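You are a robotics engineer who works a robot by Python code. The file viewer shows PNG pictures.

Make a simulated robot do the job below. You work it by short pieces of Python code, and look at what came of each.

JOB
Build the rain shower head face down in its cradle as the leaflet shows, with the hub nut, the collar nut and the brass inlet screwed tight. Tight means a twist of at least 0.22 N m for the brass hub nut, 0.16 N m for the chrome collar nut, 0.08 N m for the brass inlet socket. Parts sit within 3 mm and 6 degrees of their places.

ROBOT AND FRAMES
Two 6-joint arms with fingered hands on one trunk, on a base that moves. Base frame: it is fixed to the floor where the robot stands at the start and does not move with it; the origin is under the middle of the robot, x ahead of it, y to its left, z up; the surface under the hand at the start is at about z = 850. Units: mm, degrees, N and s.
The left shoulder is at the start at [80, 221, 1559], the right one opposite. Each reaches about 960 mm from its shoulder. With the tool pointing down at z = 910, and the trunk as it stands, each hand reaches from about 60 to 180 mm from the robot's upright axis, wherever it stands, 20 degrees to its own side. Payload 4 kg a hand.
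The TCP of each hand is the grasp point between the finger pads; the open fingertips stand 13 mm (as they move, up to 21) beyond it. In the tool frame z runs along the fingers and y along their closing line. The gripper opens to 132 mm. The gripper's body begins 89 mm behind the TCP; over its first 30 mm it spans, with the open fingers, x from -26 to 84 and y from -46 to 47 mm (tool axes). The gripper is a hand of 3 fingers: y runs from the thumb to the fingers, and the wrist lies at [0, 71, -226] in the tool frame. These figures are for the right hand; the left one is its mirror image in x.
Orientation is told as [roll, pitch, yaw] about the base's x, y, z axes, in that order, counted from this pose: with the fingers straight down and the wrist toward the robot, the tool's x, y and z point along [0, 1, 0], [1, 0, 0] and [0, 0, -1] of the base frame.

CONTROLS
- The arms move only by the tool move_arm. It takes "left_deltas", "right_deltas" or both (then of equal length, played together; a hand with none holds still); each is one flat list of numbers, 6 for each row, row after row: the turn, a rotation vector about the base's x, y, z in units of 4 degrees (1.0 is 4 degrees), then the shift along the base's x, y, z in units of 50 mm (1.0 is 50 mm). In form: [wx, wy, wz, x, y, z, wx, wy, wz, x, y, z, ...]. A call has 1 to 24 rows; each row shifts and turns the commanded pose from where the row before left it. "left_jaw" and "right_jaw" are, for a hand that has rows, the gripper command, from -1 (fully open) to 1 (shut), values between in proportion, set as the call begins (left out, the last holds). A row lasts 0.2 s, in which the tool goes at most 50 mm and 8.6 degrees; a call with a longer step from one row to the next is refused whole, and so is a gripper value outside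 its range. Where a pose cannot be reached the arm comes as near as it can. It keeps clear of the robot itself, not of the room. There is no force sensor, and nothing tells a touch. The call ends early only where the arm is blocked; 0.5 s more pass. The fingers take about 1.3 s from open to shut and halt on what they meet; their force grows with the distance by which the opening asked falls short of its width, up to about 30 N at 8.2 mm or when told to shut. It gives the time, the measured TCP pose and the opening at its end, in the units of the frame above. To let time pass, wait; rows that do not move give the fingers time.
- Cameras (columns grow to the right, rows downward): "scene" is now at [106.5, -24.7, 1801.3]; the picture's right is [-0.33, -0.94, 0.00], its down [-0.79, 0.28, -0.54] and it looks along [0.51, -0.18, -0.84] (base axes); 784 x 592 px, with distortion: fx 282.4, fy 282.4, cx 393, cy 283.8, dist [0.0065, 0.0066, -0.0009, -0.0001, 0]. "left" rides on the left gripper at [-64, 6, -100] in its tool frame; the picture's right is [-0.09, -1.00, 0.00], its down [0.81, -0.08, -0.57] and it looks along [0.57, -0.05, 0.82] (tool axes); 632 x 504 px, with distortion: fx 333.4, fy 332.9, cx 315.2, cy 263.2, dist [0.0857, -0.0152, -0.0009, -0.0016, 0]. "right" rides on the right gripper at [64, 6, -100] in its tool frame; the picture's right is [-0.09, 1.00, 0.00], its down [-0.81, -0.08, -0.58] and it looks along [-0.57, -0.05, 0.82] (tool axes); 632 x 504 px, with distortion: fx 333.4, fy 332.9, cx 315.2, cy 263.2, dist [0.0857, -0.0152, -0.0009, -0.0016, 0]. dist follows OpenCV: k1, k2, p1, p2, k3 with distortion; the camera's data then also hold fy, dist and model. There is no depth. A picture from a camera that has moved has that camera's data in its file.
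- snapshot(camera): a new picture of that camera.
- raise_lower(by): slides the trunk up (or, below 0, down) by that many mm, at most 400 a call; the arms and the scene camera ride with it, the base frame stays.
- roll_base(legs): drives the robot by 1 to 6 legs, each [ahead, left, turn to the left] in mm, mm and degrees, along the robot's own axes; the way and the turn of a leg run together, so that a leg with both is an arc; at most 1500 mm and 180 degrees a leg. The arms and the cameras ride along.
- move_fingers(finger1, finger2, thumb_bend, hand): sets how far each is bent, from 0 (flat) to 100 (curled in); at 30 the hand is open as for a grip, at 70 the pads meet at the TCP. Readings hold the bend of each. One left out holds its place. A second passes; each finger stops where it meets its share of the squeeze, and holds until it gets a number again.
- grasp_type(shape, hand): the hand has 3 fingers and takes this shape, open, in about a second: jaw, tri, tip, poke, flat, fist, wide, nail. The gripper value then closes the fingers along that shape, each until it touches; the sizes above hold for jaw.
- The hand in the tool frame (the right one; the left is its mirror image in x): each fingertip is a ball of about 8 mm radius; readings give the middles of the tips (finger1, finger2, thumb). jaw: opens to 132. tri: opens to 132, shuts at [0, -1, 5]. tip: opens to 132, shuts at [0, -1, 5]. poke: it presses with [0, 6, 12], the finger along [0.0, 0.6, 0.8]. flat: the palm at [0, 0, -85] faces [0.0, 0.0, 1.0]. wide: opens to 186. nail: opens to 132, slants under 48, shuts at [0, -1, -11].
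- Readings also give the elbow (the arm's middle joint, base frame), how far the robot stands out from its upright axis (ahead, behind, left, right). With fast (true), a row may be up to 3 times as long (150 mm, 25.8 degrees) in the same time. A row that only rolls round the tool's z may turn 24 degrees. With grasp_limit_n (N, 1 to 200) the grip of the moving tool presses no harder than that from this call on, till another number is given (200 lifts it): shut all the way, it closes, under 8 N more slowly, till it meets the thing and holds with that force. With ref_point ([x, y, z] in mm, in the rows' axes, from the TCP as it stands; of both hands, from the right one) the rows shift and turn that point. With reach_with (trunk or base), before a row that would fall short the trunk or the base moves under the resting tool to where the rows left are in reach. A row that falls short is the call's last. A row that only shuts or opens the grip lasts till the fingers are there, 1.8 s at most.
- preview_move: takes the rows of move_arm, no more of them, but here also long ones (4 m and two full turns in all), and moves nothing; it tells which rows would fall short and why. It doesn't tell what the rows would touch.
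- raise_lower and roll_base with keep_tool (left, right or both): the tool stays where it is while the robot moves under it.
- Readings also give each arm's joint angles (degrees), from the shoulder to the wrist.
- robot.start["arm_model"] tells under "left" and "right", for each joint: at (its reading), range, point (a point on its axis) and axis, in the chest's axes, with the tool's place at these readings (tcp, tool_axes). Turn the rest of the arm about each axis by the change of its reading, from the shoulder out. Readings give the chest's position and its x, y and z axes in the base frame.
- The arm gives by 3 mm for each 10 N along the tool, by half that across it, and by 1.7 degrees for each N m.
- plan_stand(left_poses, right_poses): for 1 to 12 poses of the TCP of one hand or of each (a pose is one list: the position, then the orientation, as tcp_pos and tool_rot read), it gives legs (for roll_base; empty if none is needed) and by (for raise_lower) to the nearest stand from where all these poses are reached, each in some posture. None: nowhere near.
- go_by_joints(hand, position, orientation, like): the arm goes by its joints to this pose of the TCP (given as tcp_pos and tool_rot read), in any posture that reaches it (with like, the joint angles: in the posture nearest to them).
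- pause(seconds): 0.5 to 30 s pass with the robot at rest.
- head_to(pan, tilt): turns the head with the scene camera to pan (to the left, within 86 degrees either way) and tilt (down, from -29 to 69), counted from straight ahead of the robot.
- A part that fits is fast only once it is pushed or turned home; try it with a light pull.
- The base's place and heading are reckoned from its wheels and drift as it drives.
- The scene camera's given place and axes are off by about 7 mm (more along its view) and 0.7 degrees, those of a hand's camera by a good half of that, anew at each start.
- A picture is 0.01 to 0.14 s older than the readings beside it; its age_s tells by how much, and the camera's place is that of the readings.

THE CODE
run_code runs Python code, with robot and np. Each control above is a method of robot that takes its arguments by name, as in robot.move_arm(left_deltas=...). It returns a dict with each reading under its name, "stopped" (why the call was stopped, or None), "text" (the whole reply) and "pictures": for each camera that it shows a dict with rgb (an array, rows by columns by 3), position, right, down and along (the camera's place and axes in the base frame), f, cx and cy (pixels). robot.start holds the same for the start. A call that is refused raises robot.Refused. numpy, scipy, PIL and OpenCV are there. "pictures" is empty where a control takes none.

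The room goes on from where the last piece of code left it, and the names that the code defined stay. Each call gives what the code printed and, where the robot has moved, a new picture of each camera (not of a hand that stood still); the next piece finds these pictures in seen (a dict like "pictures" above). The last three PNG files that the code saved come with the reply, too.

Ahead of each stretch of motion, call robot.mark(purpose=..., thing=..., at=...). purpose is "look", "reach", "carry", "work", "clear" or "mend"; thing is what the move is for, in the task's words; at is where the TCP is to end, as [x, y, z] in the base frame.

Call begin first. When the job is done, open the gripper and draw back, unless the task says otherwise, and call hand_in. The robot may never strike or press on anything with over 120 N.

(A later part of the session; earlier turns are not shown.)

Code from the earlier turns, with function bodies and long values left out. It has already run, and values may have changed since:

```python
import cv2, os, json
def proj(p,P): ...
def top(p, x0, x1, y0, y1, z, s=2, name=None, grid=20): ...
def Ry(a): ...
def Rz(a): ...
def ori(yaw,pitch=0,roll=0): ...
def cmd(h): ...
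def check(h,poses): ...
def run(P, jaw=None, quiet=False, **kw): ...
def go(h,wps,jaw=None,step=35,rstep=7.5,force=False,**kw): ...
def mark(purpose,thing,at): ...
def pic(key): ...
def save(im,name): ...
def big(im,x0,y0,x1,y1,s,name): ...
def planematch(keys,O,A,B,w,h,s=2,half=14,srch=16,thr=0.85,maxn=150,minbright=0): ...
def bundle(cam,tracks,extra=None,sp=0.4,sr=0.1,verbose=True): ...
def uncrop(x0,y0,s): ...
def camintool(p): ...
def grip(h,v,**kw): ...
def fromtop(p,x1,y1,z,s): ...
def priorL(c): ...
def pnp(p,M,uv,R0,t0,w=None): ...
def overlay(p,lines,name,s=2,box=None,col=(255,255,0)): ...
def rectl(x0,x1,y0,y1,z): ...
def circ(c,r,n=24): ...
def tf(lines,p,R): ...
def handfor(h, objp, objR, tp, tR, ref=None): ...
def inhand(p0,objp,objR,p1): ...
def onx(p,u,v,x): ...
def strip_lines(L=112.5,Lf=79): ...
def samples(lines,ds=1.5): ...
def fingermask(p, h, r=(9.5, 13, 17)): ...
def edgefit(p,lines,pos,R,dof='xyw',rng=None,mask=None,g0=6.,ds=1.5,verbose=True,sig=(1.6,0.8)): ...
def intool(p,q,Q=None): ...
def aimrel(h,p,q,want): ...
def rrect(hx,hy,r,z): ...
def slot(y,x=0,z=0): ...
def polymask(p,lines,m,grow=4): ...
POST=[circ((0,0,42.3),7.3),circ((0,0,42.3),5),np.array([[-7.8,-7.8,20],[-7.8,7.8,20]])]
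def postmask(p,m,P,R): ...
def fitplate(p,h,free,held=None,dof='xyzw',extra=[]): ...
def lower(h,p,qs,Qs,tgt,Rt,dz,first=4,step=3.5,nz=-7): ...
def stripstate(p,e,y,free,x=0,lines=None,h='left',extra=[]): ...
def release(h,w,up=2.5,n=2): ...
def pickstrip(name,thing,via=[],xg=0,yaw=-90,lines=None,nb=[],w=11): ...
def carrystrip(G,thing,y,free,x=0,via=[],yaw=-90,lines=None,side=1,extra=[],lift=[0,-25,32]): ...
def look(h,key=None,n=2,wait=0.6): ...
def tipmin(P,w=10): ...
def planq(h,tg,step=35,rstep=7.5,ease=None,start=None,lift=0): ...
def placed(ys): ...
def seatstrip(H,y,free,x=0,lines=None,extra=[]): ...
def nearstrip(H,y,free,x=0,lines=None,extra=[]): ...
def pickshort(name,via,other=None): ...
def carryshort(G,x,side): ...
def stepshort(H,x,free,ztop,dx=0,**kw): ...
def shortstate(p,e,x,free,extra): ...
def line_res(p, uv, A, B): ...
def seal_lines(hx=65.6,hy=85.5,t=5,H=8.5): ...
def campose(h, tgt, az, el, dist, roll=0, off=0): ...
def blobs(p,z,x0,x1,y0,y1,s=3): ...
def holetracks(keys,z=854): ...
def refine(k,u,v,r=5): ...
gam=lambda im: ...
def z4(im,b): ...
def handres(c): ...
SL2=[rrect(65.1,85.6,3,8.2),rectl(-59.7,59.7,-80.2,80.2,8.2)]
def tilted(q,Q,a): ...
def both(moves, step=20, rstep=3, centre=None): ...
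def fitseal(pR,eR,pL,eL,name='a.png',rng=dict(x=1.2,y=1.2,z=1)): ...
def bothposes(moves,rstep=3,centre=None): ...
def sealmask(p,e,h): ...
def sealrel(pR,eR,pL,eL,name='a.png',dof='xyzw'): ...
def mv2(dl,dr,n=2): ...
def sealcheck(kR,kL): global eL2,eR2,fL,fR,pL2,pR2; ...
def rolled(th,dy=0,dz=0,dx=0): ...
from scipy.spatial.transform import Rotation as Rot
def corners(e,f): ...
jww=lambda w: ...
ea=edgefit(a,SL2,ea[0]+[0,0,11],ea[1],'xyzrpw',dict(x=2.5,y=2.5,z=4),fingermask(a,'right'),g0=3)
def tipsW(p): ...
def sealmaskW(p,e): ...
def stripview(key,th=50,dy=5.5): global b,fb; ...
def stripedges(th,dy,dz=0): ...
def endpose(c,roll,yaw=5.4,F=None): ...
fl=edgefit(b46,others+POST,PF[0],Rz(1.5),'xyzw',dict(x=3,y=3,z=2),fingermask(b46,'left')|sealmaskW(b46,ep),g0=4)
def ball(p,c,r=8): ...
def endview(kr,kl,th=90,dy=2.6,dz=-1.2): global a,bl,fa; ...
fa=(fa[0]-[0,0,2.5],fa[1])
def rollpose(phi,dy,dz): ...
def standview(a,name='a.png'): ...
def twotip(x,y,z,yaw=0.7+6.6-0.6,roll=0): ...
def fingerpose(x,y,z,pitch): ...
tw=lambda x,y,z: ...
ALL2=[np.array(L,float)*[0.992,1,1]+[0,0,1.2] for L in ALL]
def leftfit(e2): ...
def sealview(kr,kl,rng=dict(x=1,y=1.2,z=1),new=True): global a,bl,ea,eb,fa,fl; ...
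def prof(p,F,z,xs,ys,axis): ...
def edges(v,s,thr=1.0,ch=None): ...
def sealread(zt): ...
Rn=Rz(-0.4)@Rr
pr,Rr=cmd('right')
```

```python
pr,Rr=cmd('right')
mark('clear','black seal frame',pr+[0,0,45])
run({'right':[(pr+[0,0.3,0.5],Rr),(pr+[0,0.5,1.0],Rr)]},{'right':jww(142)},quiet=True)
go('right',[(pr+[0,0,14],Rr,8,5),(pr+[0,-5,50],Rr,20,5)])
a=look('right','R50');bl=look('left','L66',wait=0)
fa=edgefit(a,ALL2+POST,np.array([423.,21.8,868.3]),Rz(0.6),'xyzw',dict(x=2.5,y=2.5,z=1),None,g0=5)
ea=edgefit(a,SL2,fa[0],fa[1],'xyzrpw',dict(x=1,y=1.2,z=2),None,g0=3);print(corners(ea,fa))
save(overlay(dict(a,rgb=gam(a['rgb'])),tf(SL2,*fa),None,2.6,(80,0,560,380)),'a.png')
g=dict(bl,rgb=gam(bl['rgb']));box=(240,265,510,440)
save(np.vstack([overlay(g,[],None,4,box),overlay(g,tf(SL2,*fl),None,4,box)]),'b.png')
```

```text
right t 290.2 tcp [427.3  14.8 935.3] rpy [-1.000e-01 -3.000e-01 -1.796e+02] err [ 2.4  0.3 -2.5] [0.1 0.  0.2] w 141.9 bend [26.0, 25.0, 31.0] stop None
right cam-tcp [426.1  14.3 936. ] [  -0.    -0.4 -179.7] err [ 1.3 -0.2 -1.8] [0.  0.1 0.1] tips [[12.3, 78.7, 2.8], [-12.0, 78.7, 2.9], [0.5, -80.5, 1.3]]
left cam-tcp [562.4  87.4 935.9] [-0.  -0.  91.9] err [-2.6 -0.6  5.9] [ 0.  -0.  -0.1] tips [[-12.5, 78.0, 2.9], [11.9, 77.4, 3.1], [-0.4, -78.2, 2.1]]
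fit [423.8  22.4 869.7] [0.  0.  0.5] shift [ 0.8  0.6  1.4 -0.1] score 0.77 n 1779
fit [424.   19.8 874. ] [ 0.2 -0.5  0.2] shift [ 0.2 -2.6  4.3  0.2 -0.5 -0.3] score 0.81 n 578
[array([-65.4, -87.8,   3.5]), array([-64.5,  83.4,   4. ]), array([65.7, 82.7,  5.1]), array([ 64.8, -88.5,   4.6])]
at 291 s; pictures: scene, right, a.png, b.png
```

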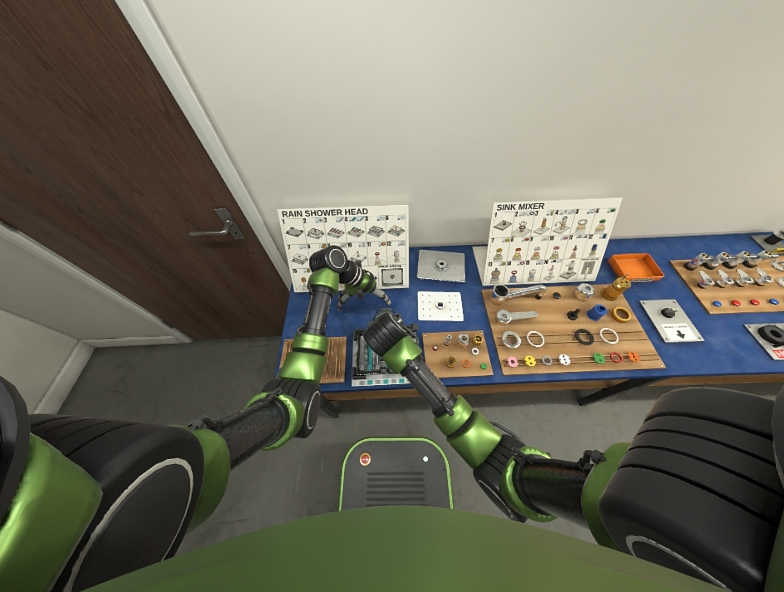

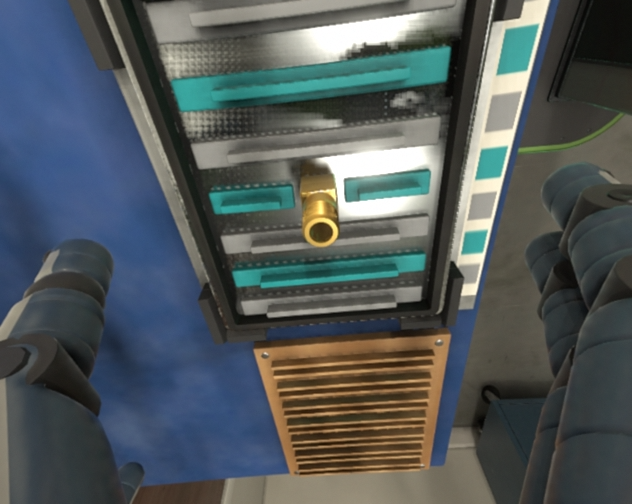

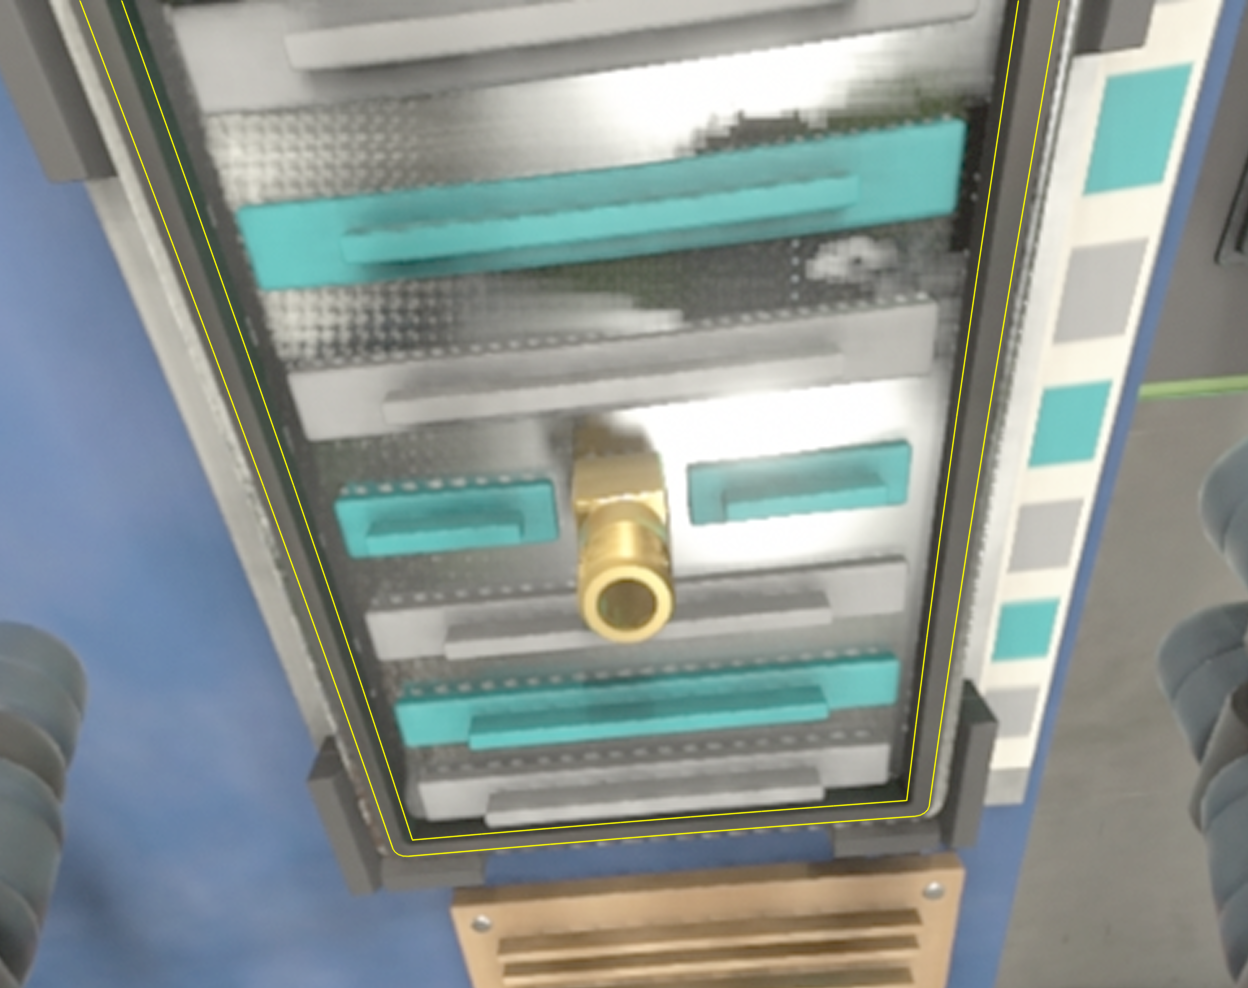

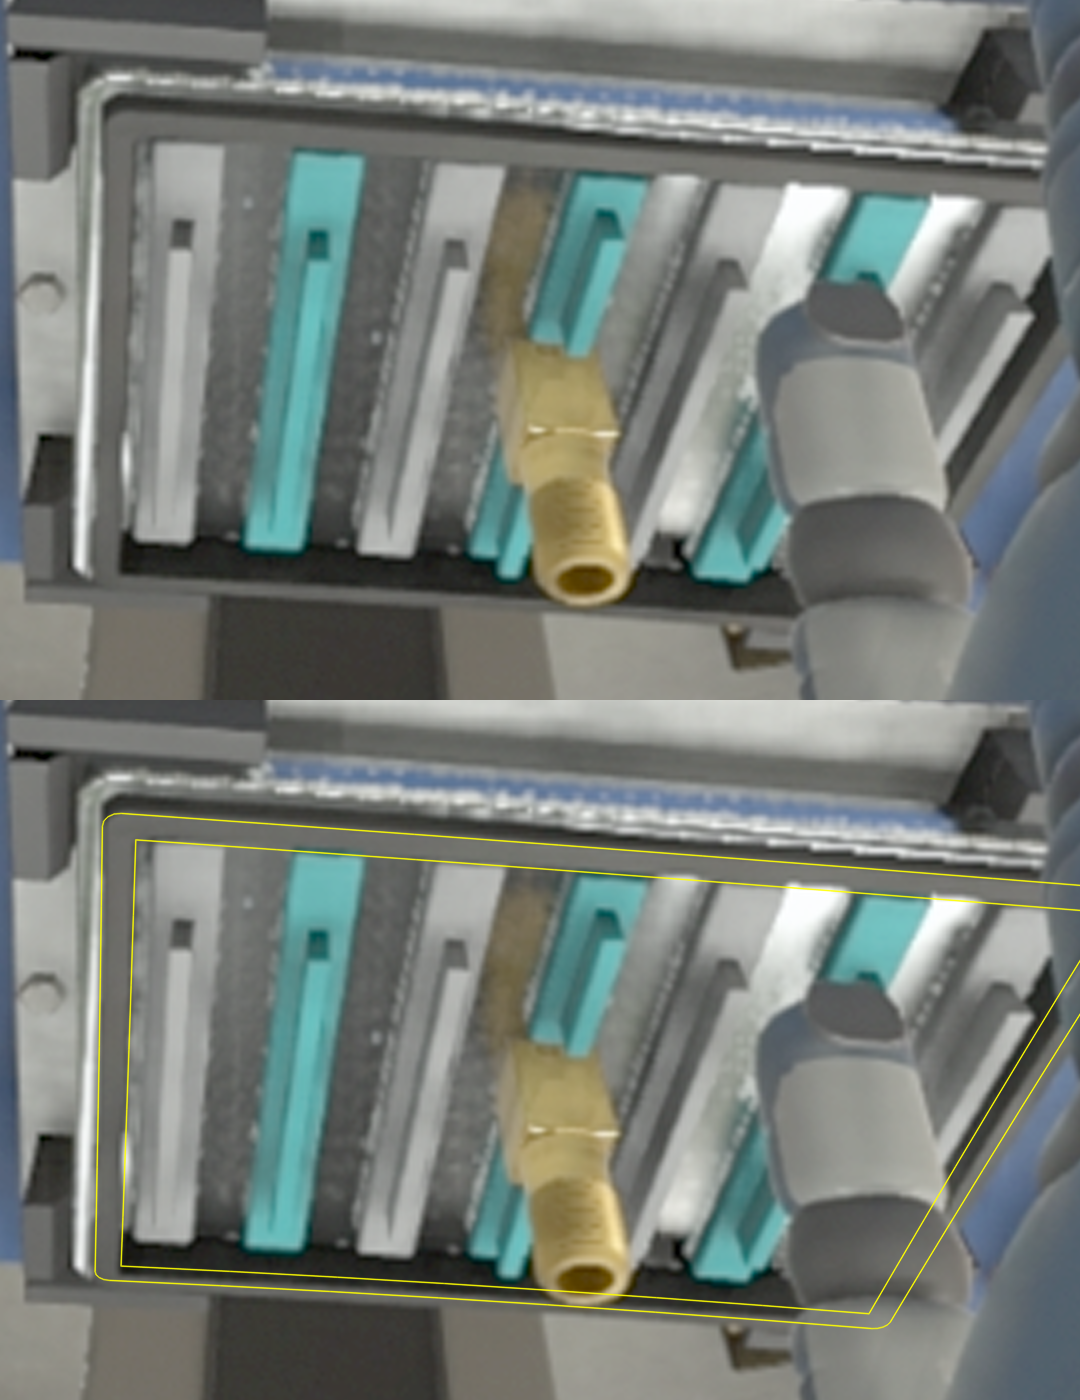

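```python
mark('reach','white plate',[590,-179,872])
tg=(np.array([590,-179,925.]),ori(140,0))
P=planq('right',tg,step=38,rstep=7.5,lift=18)
print(len(P),check('right',P),np.array([p for p,R in P]).round(0).tolist())
run({'right':P},{'right':jww(100)})
a=look('right','R51')
big(a['rgb'],0,0,632,504,2,'a.png')
top(a,510,670,-275,-85,855,s=5,name='b.png')
```

```text
right rows 8 min margin 33 max joint step 4 end q [-12, 14, 84, -31, -73, -127] 
8 33 [[450.0, -3.0, 941.0], [474.0, -22.0, 944.0], [497.0, -43.0, 946.0], [518.0, -66.0, 945.0], [539.0, -91.0, 943.0], [558.0, -119.0, 938.0], [575.0, -148.0, 932.0], [590.0, -179.0, 925.0]]
right t 293.5 tcp [ 589.6 -174.   924.4] rpy [  0.   -0.5 140.3] err [-0.4  5.  -0.6] [0.3 0.4 0.3] w 101.6 bend [40.0, 40.0, 39.0] stop None
right cam-tcp [ 588.5 -174.3  924.3] [ -0.   -0.5 140.2] err [-1.5  4.7 -0.7] [0.3 0.4 0.2] tips [[12.4, 57.9, 5.8], [-12.2, 58.6, 5.2], [0.3, -58.7, 3.7]]
at 294 s; pictures: scene, right, a.png, b.png
```

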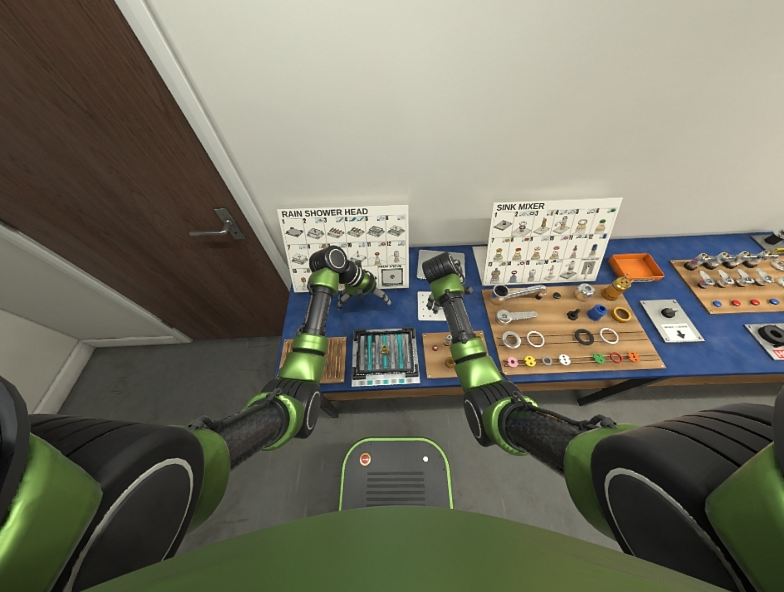

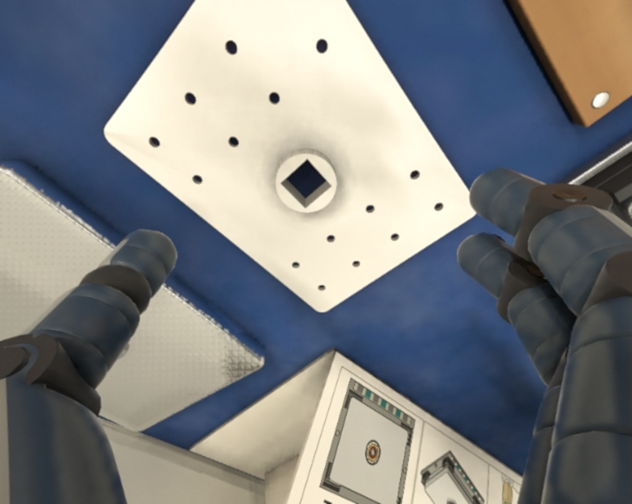

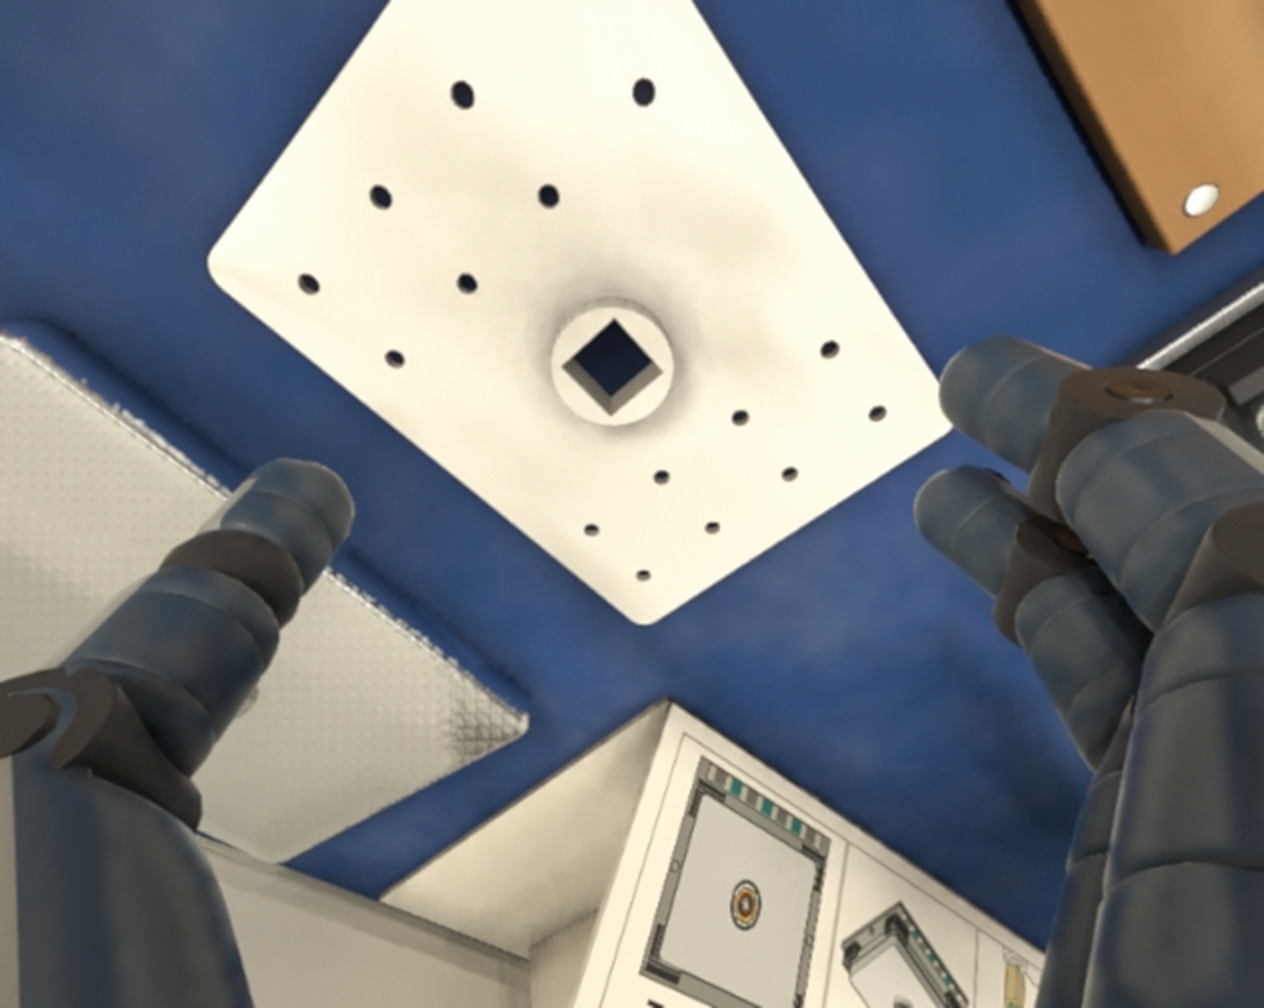

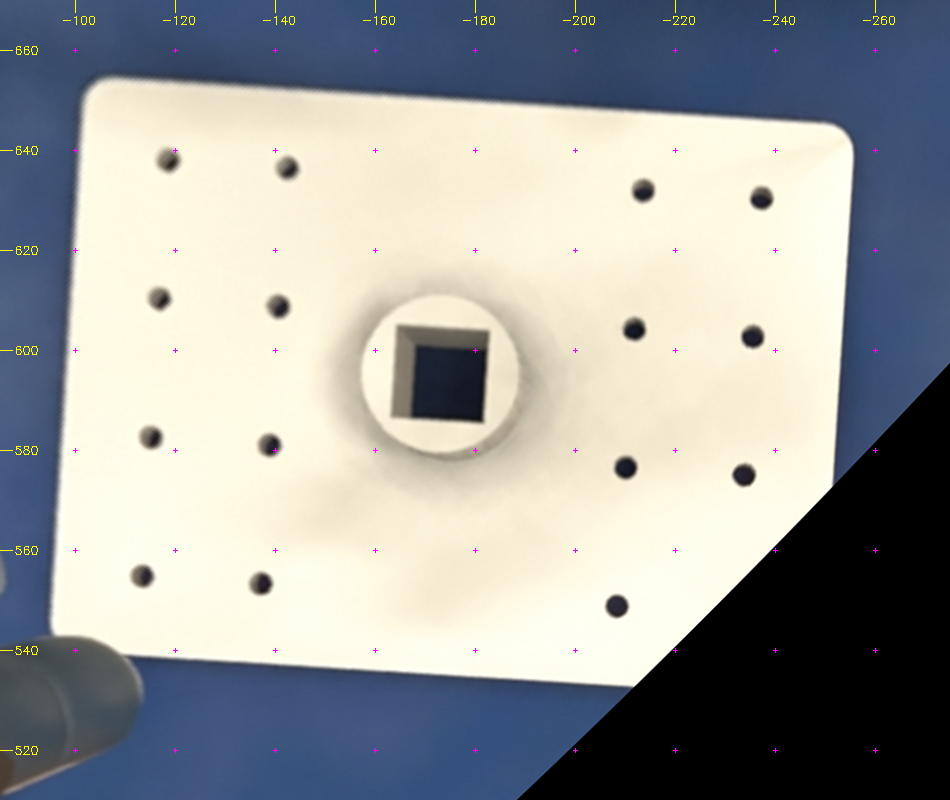

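```python
def wholes(p,F,name=None):
    # dark hole centres near the model's
    g=cv2.cvtColor(p['rgb'],cv2.COLOR_RGB2GRAY).astype(float);out=[]
    for x in (-42,-14,14,42):
        for y in (-60,-36,36,60):
            u=proj(p,F[0]+F[1]@np.array([x,y,0.]));r=int(max(6,np.linalg.norm(proj(p,F[0]+F[1]@np.array([x+5.,y+2,0.]))-u)))+2
            i,j=int(round(u[1])),int(round(u[0]))
            if i-r<0 or j-r<0 or i+r>=504 or j+r>=632: continue
            w=g[i-r:i+r+1,j-r:j+r+1];bg=np.percentile(w,70)
            edge=np.r_[w[0],w[-1],w[:,0],w[:,-1]]
            if edge.min()<0.8*bg or bg<120 or w.min()>0.75*bg: continue
            m=np.clip((0.88*bg-w)/(0.2*bg),0,1);Y,X=np.mgrid[i-r:i+r+1,j-r:j+r+1]
            out.append(((x,y,0.),((X*m).sum()/m.sum(),(Y*m).sum()/m.sum())))
    return out
from scipy.optimize import least_squares
def wfit(p,F,free=6,sc=(1,1)):
    H=wholes(p,F);M=np.array([h[0] for h in H])*[sc[0],sc[1],1];U=np.array([h[1] for h in H])
    def pose(v): return F[0]+v[:3],Rot.from_rotvec(np.radians([v[4],v[5],v[3]] if free==6 else [0,0,v[3]])).as_matrix()@F[1]
    r=least_squares(lambda v:(proj(p,M@pose(v)[1].T+pose(v)[0])-U).ravel(),np.zeros(free),loss='soft_l1',f_scale=0.4)
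    q=pose(r.x);print('white',len(H),q[0].round(1),Rot.from_matrix(q[1]).as_euler('xyz',degrees=True).round(1),'rms',np.sqrt((r.fun**2).mean()).round(2));return q
Wp=wfit(a,(np.array([592.6,-175.7,855]),Rz(-3.5)),4);wfit(a,Wp,6)
best=[]
for h in (8,9,10,11,12,13):
    for r in (14.5,15):
        s=8.65*(r/14.75)
        Ls=[np.array([[r*np.cos(t),r*np.sin(t),h] for t in np.linspace(0,2*np.pi,37)])]
        best.append((h,r,Ls))
g=dict(a,rgb=a['rgb'])
sq=lambda s,z:np.array([[s,s,z],[s,-s,z],[-s,-s,z],[-s,s,z],[s,s,z]])
cir=lambda r,z,n=49:np.array([[r*np.cos(t),r*np.sin(t),z] for t in np.linspace(0,2*np.pi,n)])
save(np.hstack([overlay(g,tf([cir(15,h),sq(8.7,h),sq(8.7,-3)],*Wp),None,5,(265,140,350,225)) for h in (9,10.5,12)]),'a.png')
```

```text
white 15 [ 593.1 -175.   853.4] [ 0.   0.  -3.6] rms 0.07
white 15 [ 593.1 -175.   853.4] [ 0.  -0.  -3.6] rms 0.07
at 294 s; pictures: a.png
```

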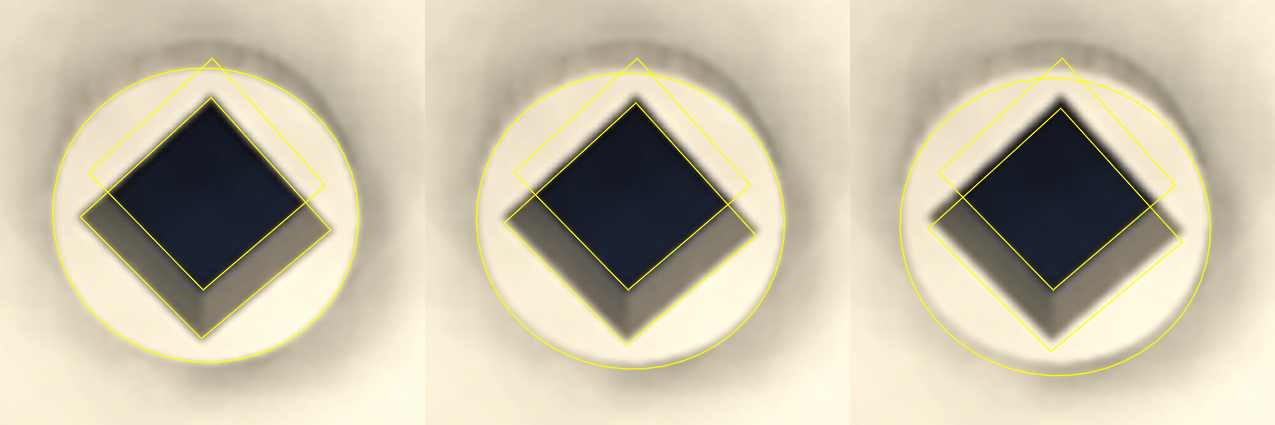

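```python
Rw=ori(140,0)
want=np.array([0,2.3,15.0])
t=aimrel('right',a,Wp[0],want+[0,0,9])+[0,2,0];print(t)
go('right',[(t+[0,0,12],Rw,20,7),(t,Rw,7,7)],jaw=jww(48))
a=look('right','R52');Wp=wfit(a,Wp,4);print(intool(a,Wp[0]).round(1))
```

```text
[ 596.47047138 -179.31327288  878.11434623]
right t 295.4 tcp [ 596.9 -178.3  878.7] rpy [  0.   -0.5 140.3] err [0.4 1.  0.6] [0.3 0.4 0.3] w 46.6 bend [55.0, 56.0, 56.0] stop None
right cam-tcp [ 596.1 -177.5  877.4] [-1.000e-01 -4.000e-01  1.403e+02] err [-0.3  1.8 -0.7] [0.3 0.3 0.3] tips [[11.5, 32.4, 6.2], [-11.8, 32.0, 4.7], [0.1, -33.1, 4.2]]
white 11 [ 593.1 -174.1  853. ] [ 0.   0.  -3.5] rms 0.11
[-0.7  4.4 24.5]
at 296 s; pictures: scene, right
```

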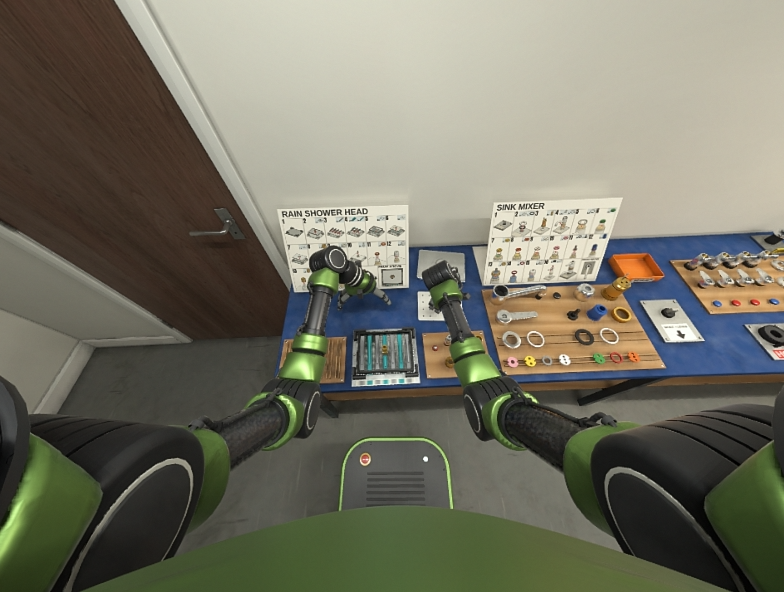

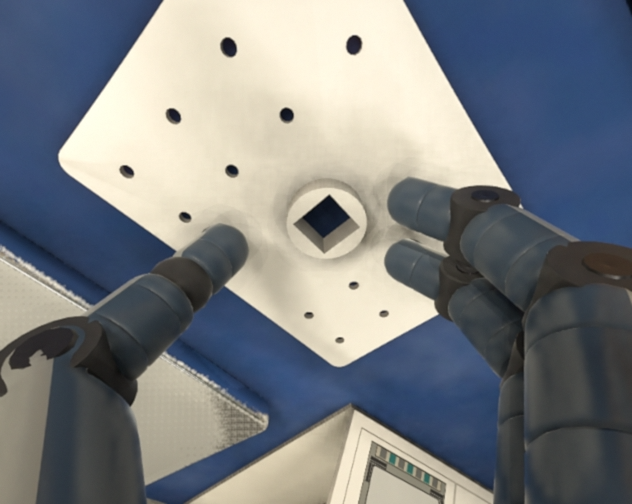

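```python
t=aimrel('right',a,Wp[0],[0,2.3,14.3])
pr,Rr=cmd('right')
run({'right':[(pr+(t-pr)*[1,1,0.5],Rr),(pr+(t-pr)*[1,1,0.85],Rr),(t,Rr)]},{'right':jww(38)})
a=look('right','R53',wait=0.4);Wp=wfit(a,Wp,4);print(intool(a,Wp[0]).round(1))
run({'right':[(t,Rr)]},{'right':1},grasp_limit_n=8)
a=look('right','R54',wait=0.4);Wp=wfit(a,Wp,6);print(intool(a,Wp[0]).round(1))
```

```text
right t 297.0 tcp [ 594.6 -178.4  867.8] rpy [  0.   -0.5 140.3] err [-0.6 -0.9 -0.1] [0.3 0.4 0.3] w 38.5 bend [59.0, 58.0, 58.0] stop None
Traceback (most recent call last):
  File "code159", line 4, in <module>
    a=look('right','R53',wait=0.4);Wp=wfit(a,Wp,4);print(intool(a,Wp[0]).round(1))
Refused: 0.4 is not a number from 0.5 to 30
at 297 s; pictures: scene, right
```

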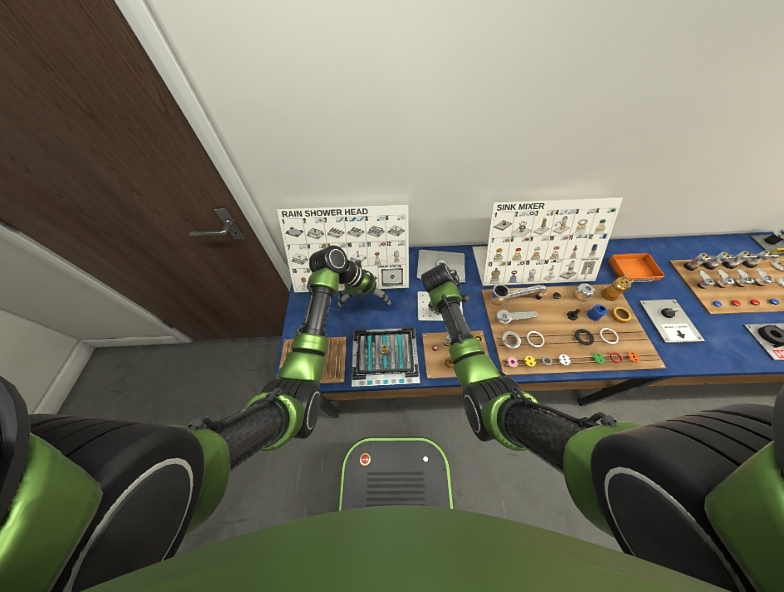

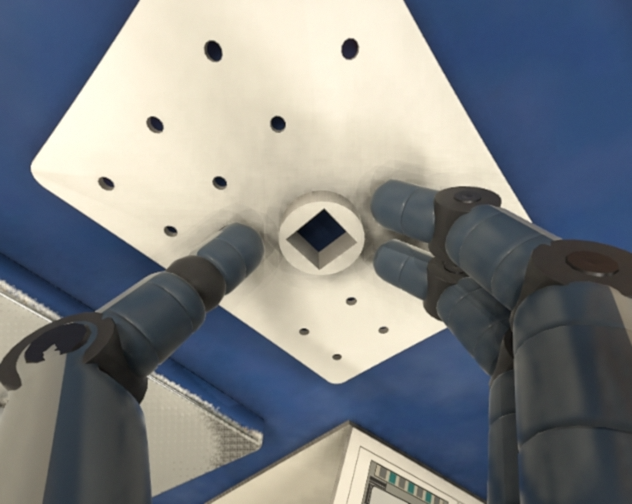

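```python
a=look('right','R53',wait=0);Wp=wfit(a,Wp,4);print(intool(a,Wp[0]).round(1))
t=aimrel('right',a,Wp[0],[0,2.3,13.3]);pr,Rr=cmd('right');print((t-pr).round(1))
t=pr+(t-pr)*[0.6,0.6,1]
run({'right':[(t,Rr),(t,Rr)]},quiet=True)
run({'right':[(t,Rr)]},{'right':1},grasp_limit_n=8)
a=look('right','R54',wait=0.5);Wp=wfit(a,Wp,6);print(intool(a,Wp[0]).round(1))
```

```text
right cam-tcp [ 595.1 -177.3  867.6] [ 1.000e-01 -5.000e-01  1.403e+02] err [-0.1  0.1 -0.3] [0.2 0.4 0.3] tips [[12.1, 26.1, 4.4], [-12.9, 27.6, 6.7], [0.5, -27.9, 3.6]]
white 11 [ 593.8 -175.1  853.5] [ 0.   0.  -3.6] rms 0.15
[-0.8  2.3 14.1]
[ 0.5  0.6 -0.8]
right t 299.0 tcp [ 595.8 -176.1  867.9] rpy [  0.   -0.4 140.3] err [0.3 1.  0.8] [0.3 0.3 0.3] w 23.1 bend [62.0, 64.0, 63.0] stop None
right cam-tcp [ 594.7 -176.5  867.6] [ -0.   -0.5 140.3] err [-0.9  0.6  0.4] [0.3 0.4 0.3] tips [[11.4, 21.5, 5.3], [-11.9, 17.1, 4.4], [0.0, -19.2, 4.2]]
white 11 [ 592.1 -174.4  854. ] [ 0.1 -0.1 -3.3] rms 0.06
[ 0.   3.2 13.6]
at 300 s; pictures: scene, right
```

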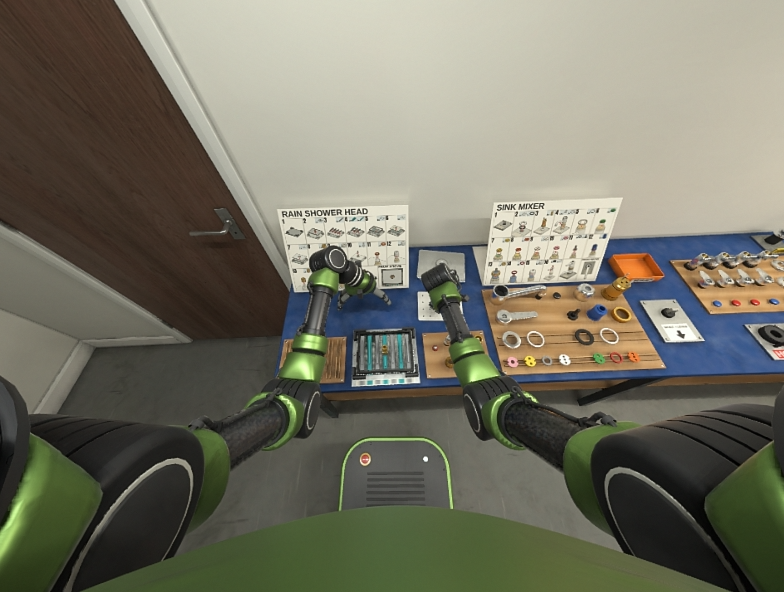

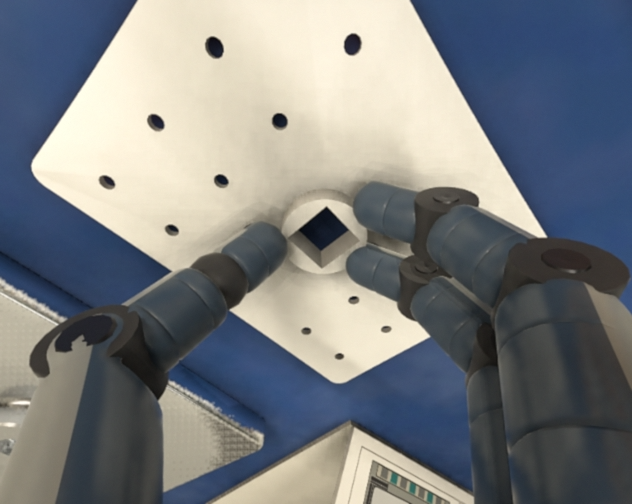

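```python
pr,Rr=cmd('right');a54=a;W54=Wp
mark('carry','white plate',[425,20,897])
run({'right':[(pr+[0,0,3],Rr),(pr+[0,0,7],Rr),(pr+[0,0,12],Rr)]})
a=look('right','R55',wait=0.5);Wp=wfit(a,inhand(a54,*W54,a),6);print(intool(a,Wp[0]).round(1))
```

```text
right t 300.5 tcp [ 596.  -177.9  877.4] rpy [  0.   -0.5 140.3] err [ 0.4 -0.9 -1.7] [0.3 0.4 0.3] w 22.9 bend [62.0, 64.0, 63.0] stop None
right cam-tcp [ 595.3 -177.2  877.6] [  0.   -0.5 140.3] err [-0.2 -0.2 -1.5] [0.3 0.4 0.3] tips [[11.4, 21.5, 5.3], [-11.9, 17.1, 4.4], [0.0, -19.2, 4.2]]
white 11 [ 592.7 -175.1  863.6] [-0.2 -1.1 -2.7] rms 0.06
[ 0.1  3.2 14. ]
at 301 s; pictures: scene, right
```

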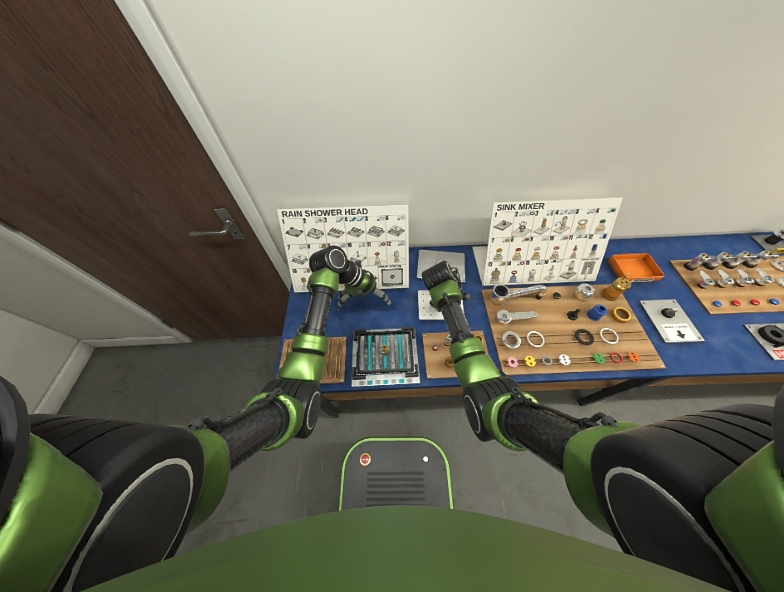

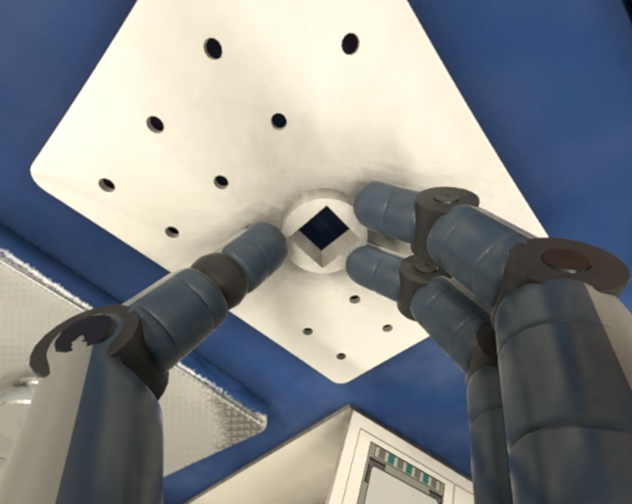

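```python
a55=a;W55=Wp
PC=np.array([423.2,22.0,868.3]);RC=Rz(0.6)
ph,Rh=handfor('right',Wp[0],Wp[1],PC+[0,0,50],RC,ref=a['tool']);print(ph.round(1))
pr,Rr=cmd('right')
Rh=Rz(3.3)@Ry(0.6)@Rr
go('right',[(pr+[-2,1,22],Rr,11,7),(np.array([575,-165,930.]),Rr,20,7),(np.array([490,-110,938.]),Rh,26,7),(np.array([442,-45,938.]),Rh,27,7),(ph+[0,-10,5],Rh,20,7),(ph,Rh,7,7)])
a=look('right','R56');bl=look('left','L67',wait=0)
Wp=wfit(a,inhand(a55,*W55,a),6);print(intool(a,Wp[0]).round(1))
WL=wfit(bl,Wp,6)
save(np.hstack([overlay(a,tf(POST+SL2,PC,RC),None,1.2),overlay(bl,tf(POST+SL2,*fl),None,1.2)]),'a.png')
```

```text
[426.4  20.2 933.8]
right t 305.3 tcp [427.3  21.6 932.7] rpy [  0.4  -0.6 143.4] err [ 0.8  1.5 -1.1] [0.1 0.1 0.1] w 22.8 bend [63.0, 65.0, 63.0] stop None
right cam-tcp [427.3  19.4 932.5] [  0.4  -0.6 143.5] err [ 0.9 -0.8 -1.3] [0.1 0.1 0.2] tips [[12.3, 20.4, 4.9], [-11.9, 17.1, 4.4], [0.0, -19.2, 4.2]]
left cam-tcp [562.6  87.5 935.8] [ 0.  -0.  91.9] err [-2.4 -0.5  5.8] [ 0.   0.  -0.1] tips [[-12.5, 78.0, 2.9], [11.9, 77.4, 3.1], [-0.4, -78.2, 2.1]]
white 10 [424.5  21.1 918.2] [0.  1.7 0.9] rms 0.07
[ 0.2  3.1 14.3]
white 6 [424.5  22.2 916.7] [-0.2  1.5  1.8] rms 0.33
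at 306 s; pictures: scene, right, a.png
```

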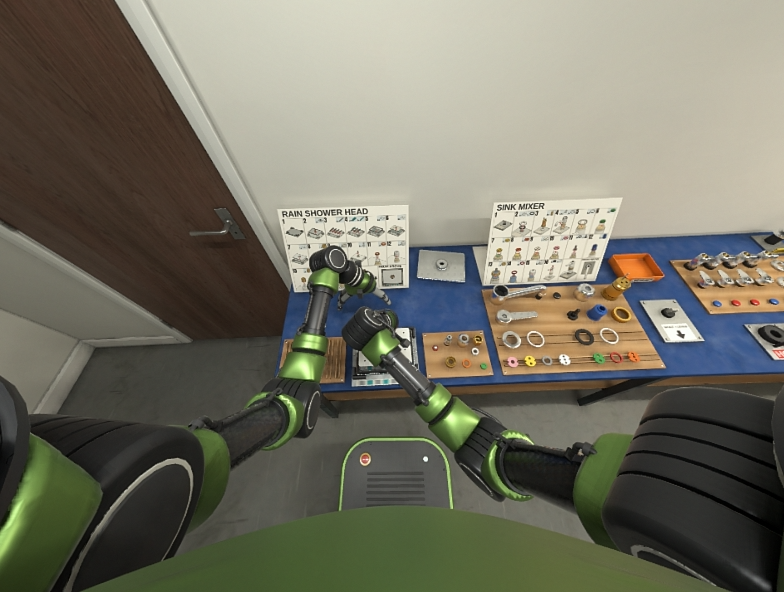

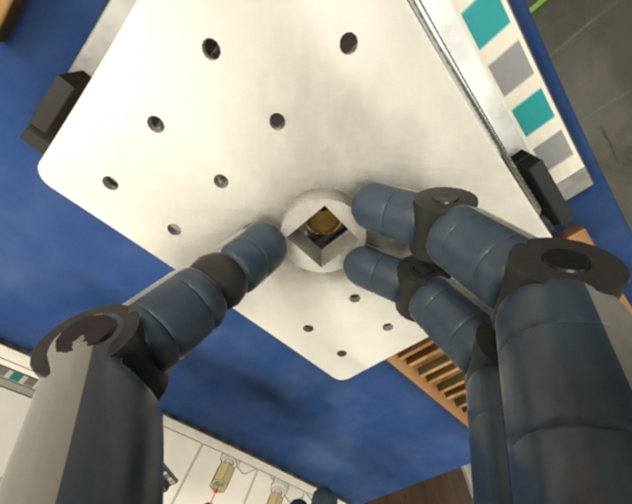

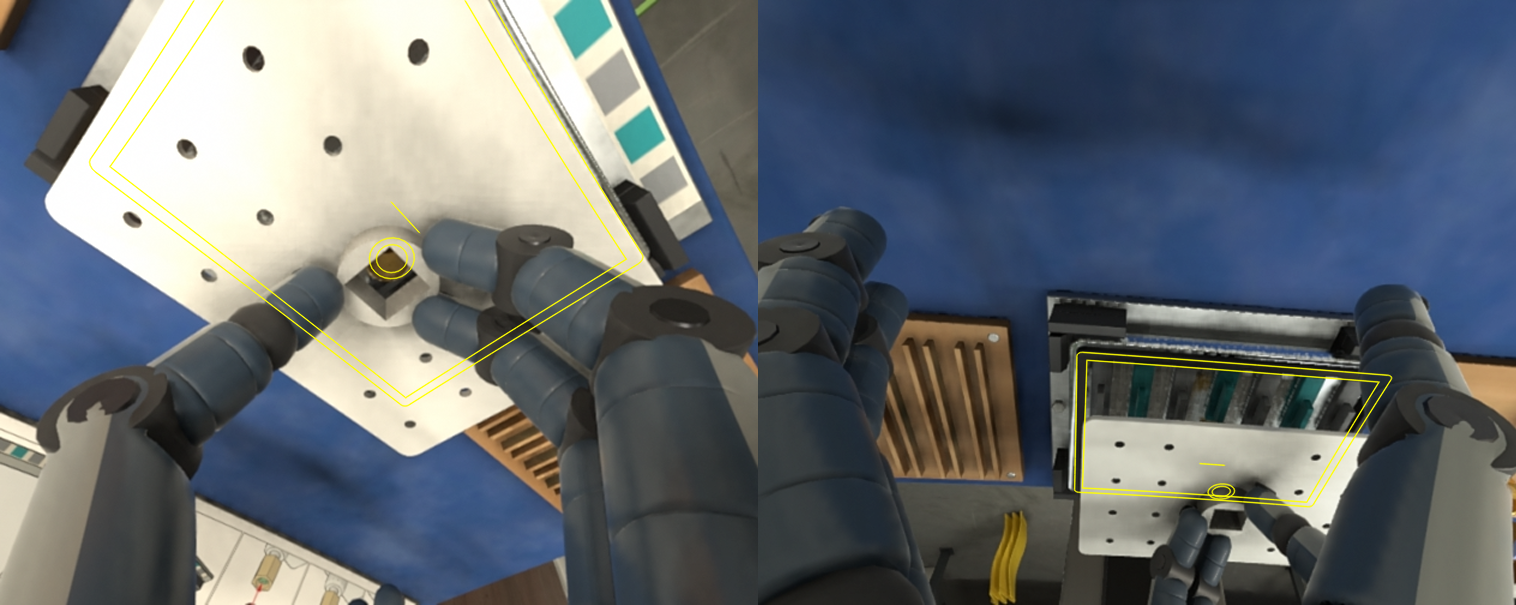

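```python
print(POST[0][:2],POST[1][:2])
g=dict(a,rgb=gam(a['rgb']))
box=(285,185,365,275)
save(np.hstack([overlay(g,[],None,8,box),overlay(g,tf([cir(7.3,42.3),cir(5,42.3)],PC,RC)+tf([sq(8.8,9),sq(8.8,-3)],*Wp),None,8,box)]),'a.png')
p66=pic('L66')
fl=edgefit(p66,[L for L in ALL2 if L[:,1].mean()>-10]+POST,np.array([423.,22.6,867.3]),Rz(1.4),'xyzw',dict(x=1.5,y=1.5,z=1),fingermask(p66,'left'),g0=4)
print(fl[1].T@(WL[0]-fl[0]))
save(overlay(dict(p66,rgb=gam(p66['rgb'])),tf(POST,*fl),None,10,(355,360,415,430)),'b.png')
```

```text
[[ 7.3         0.         42.3       ]
 [ 7.05125853  1.88937903 42.3       ]] [[ 5.          0.         42.3       ]
 [ 4.82962913  1.29409523 42.3       ]]
fit [423.3  22.9 867.7] [0.  0.  1.2] shift [ 0.3  0.3  0.4 -0.2] score 0.81 n 1110
[ 1.16654001 -0.6835052  48.94711012]
at 306 s; pictures: a.png, b.png
```

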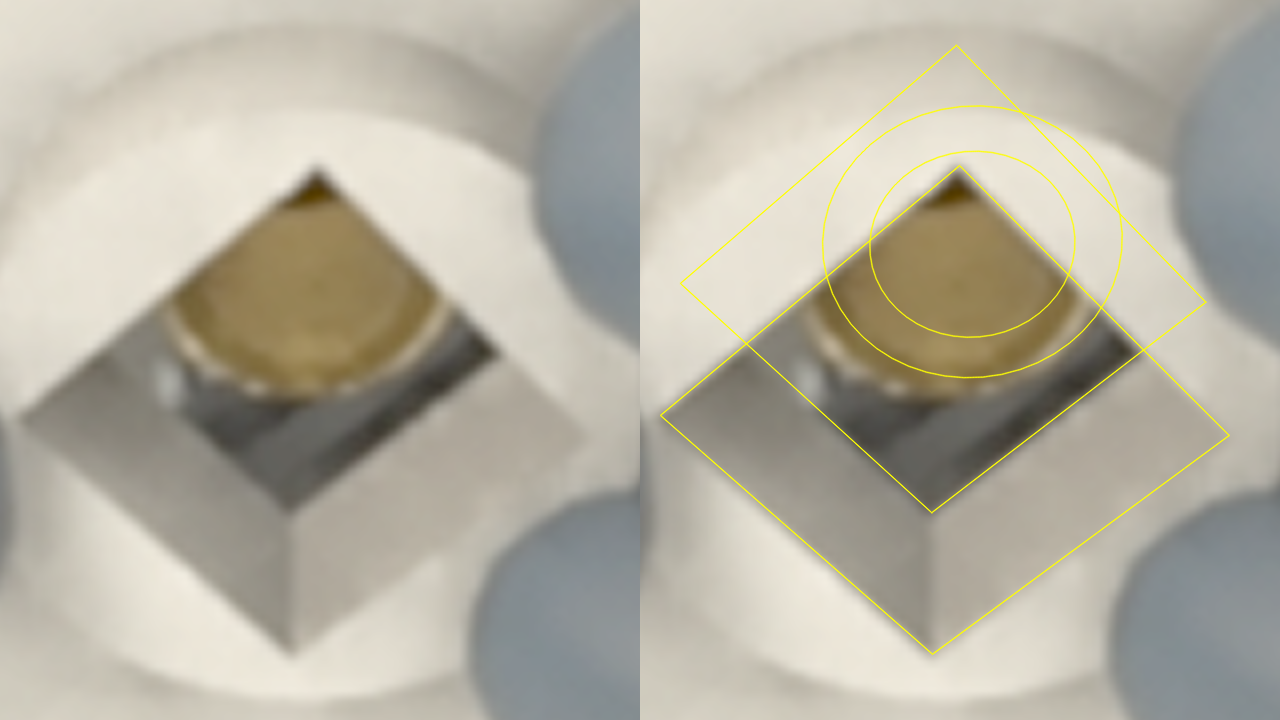

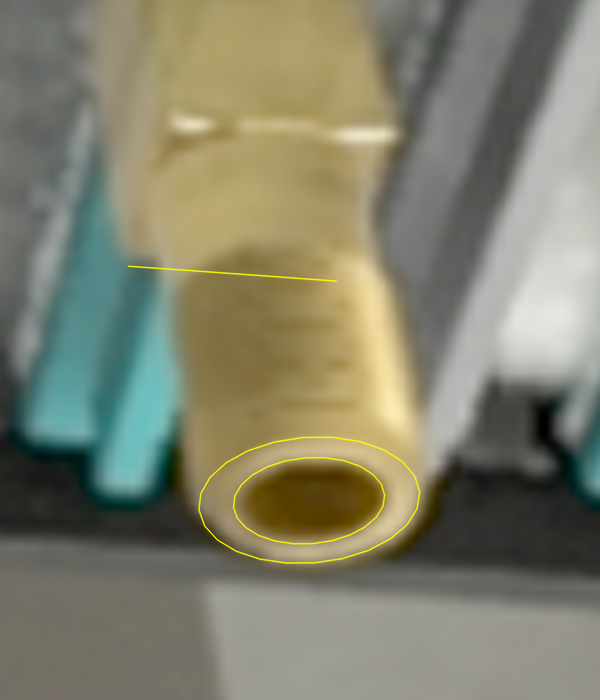

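```python
a56=a;W56=Wp
pr,Rr=cmd('right');Q=Rz(-0.3)@Ry(-1.5);c=Wp[0]+(pr-a['tool'][0])
p1=c+Q@(pr-c)+[-0.3,0.6,0];R1=Q@Rr
run({'right':[(p1+[0,0,-2],R1),(p1+[0,0,-5],R1),(p1+[0,0,-8],R1),(p1+[0,0,-11],R1)]})
a=look('right','R57',wait=0.5);Wp=wfit(a,inhand(a56,*W56,a),6);print(intool(a,Wp[0]).round(1))
big(gam(a['rgb']),265,165,385,295,6,'a.png')
```

```text
right t 307.1 tcp [426.9  20.3 923. ] rpy [ -0.4   0.6 142.9] err [ 1.2 -0.5  0.2] [-0.   0.2 -0.1] w 22.8 bend [63.0, 65.0, 63.0] stop None
right cam-tcp [426.4  20.1 923. ] [ -0.4   0.6 143. ] err [ 0.6 -0.7  0.1] [ 0.   0.1 -0. ] tips [[12.3, 20.4, 4.9], [-11.9, 17.1, 4.4], [0.0, -19.2, 4.2]]
white 10 [424.   21.8 908.6] [0.  0.4 0.4] rms 0.04
[ 0.2  3.1 14.3]
at 308 s; pictures: scene, right, a.png
```

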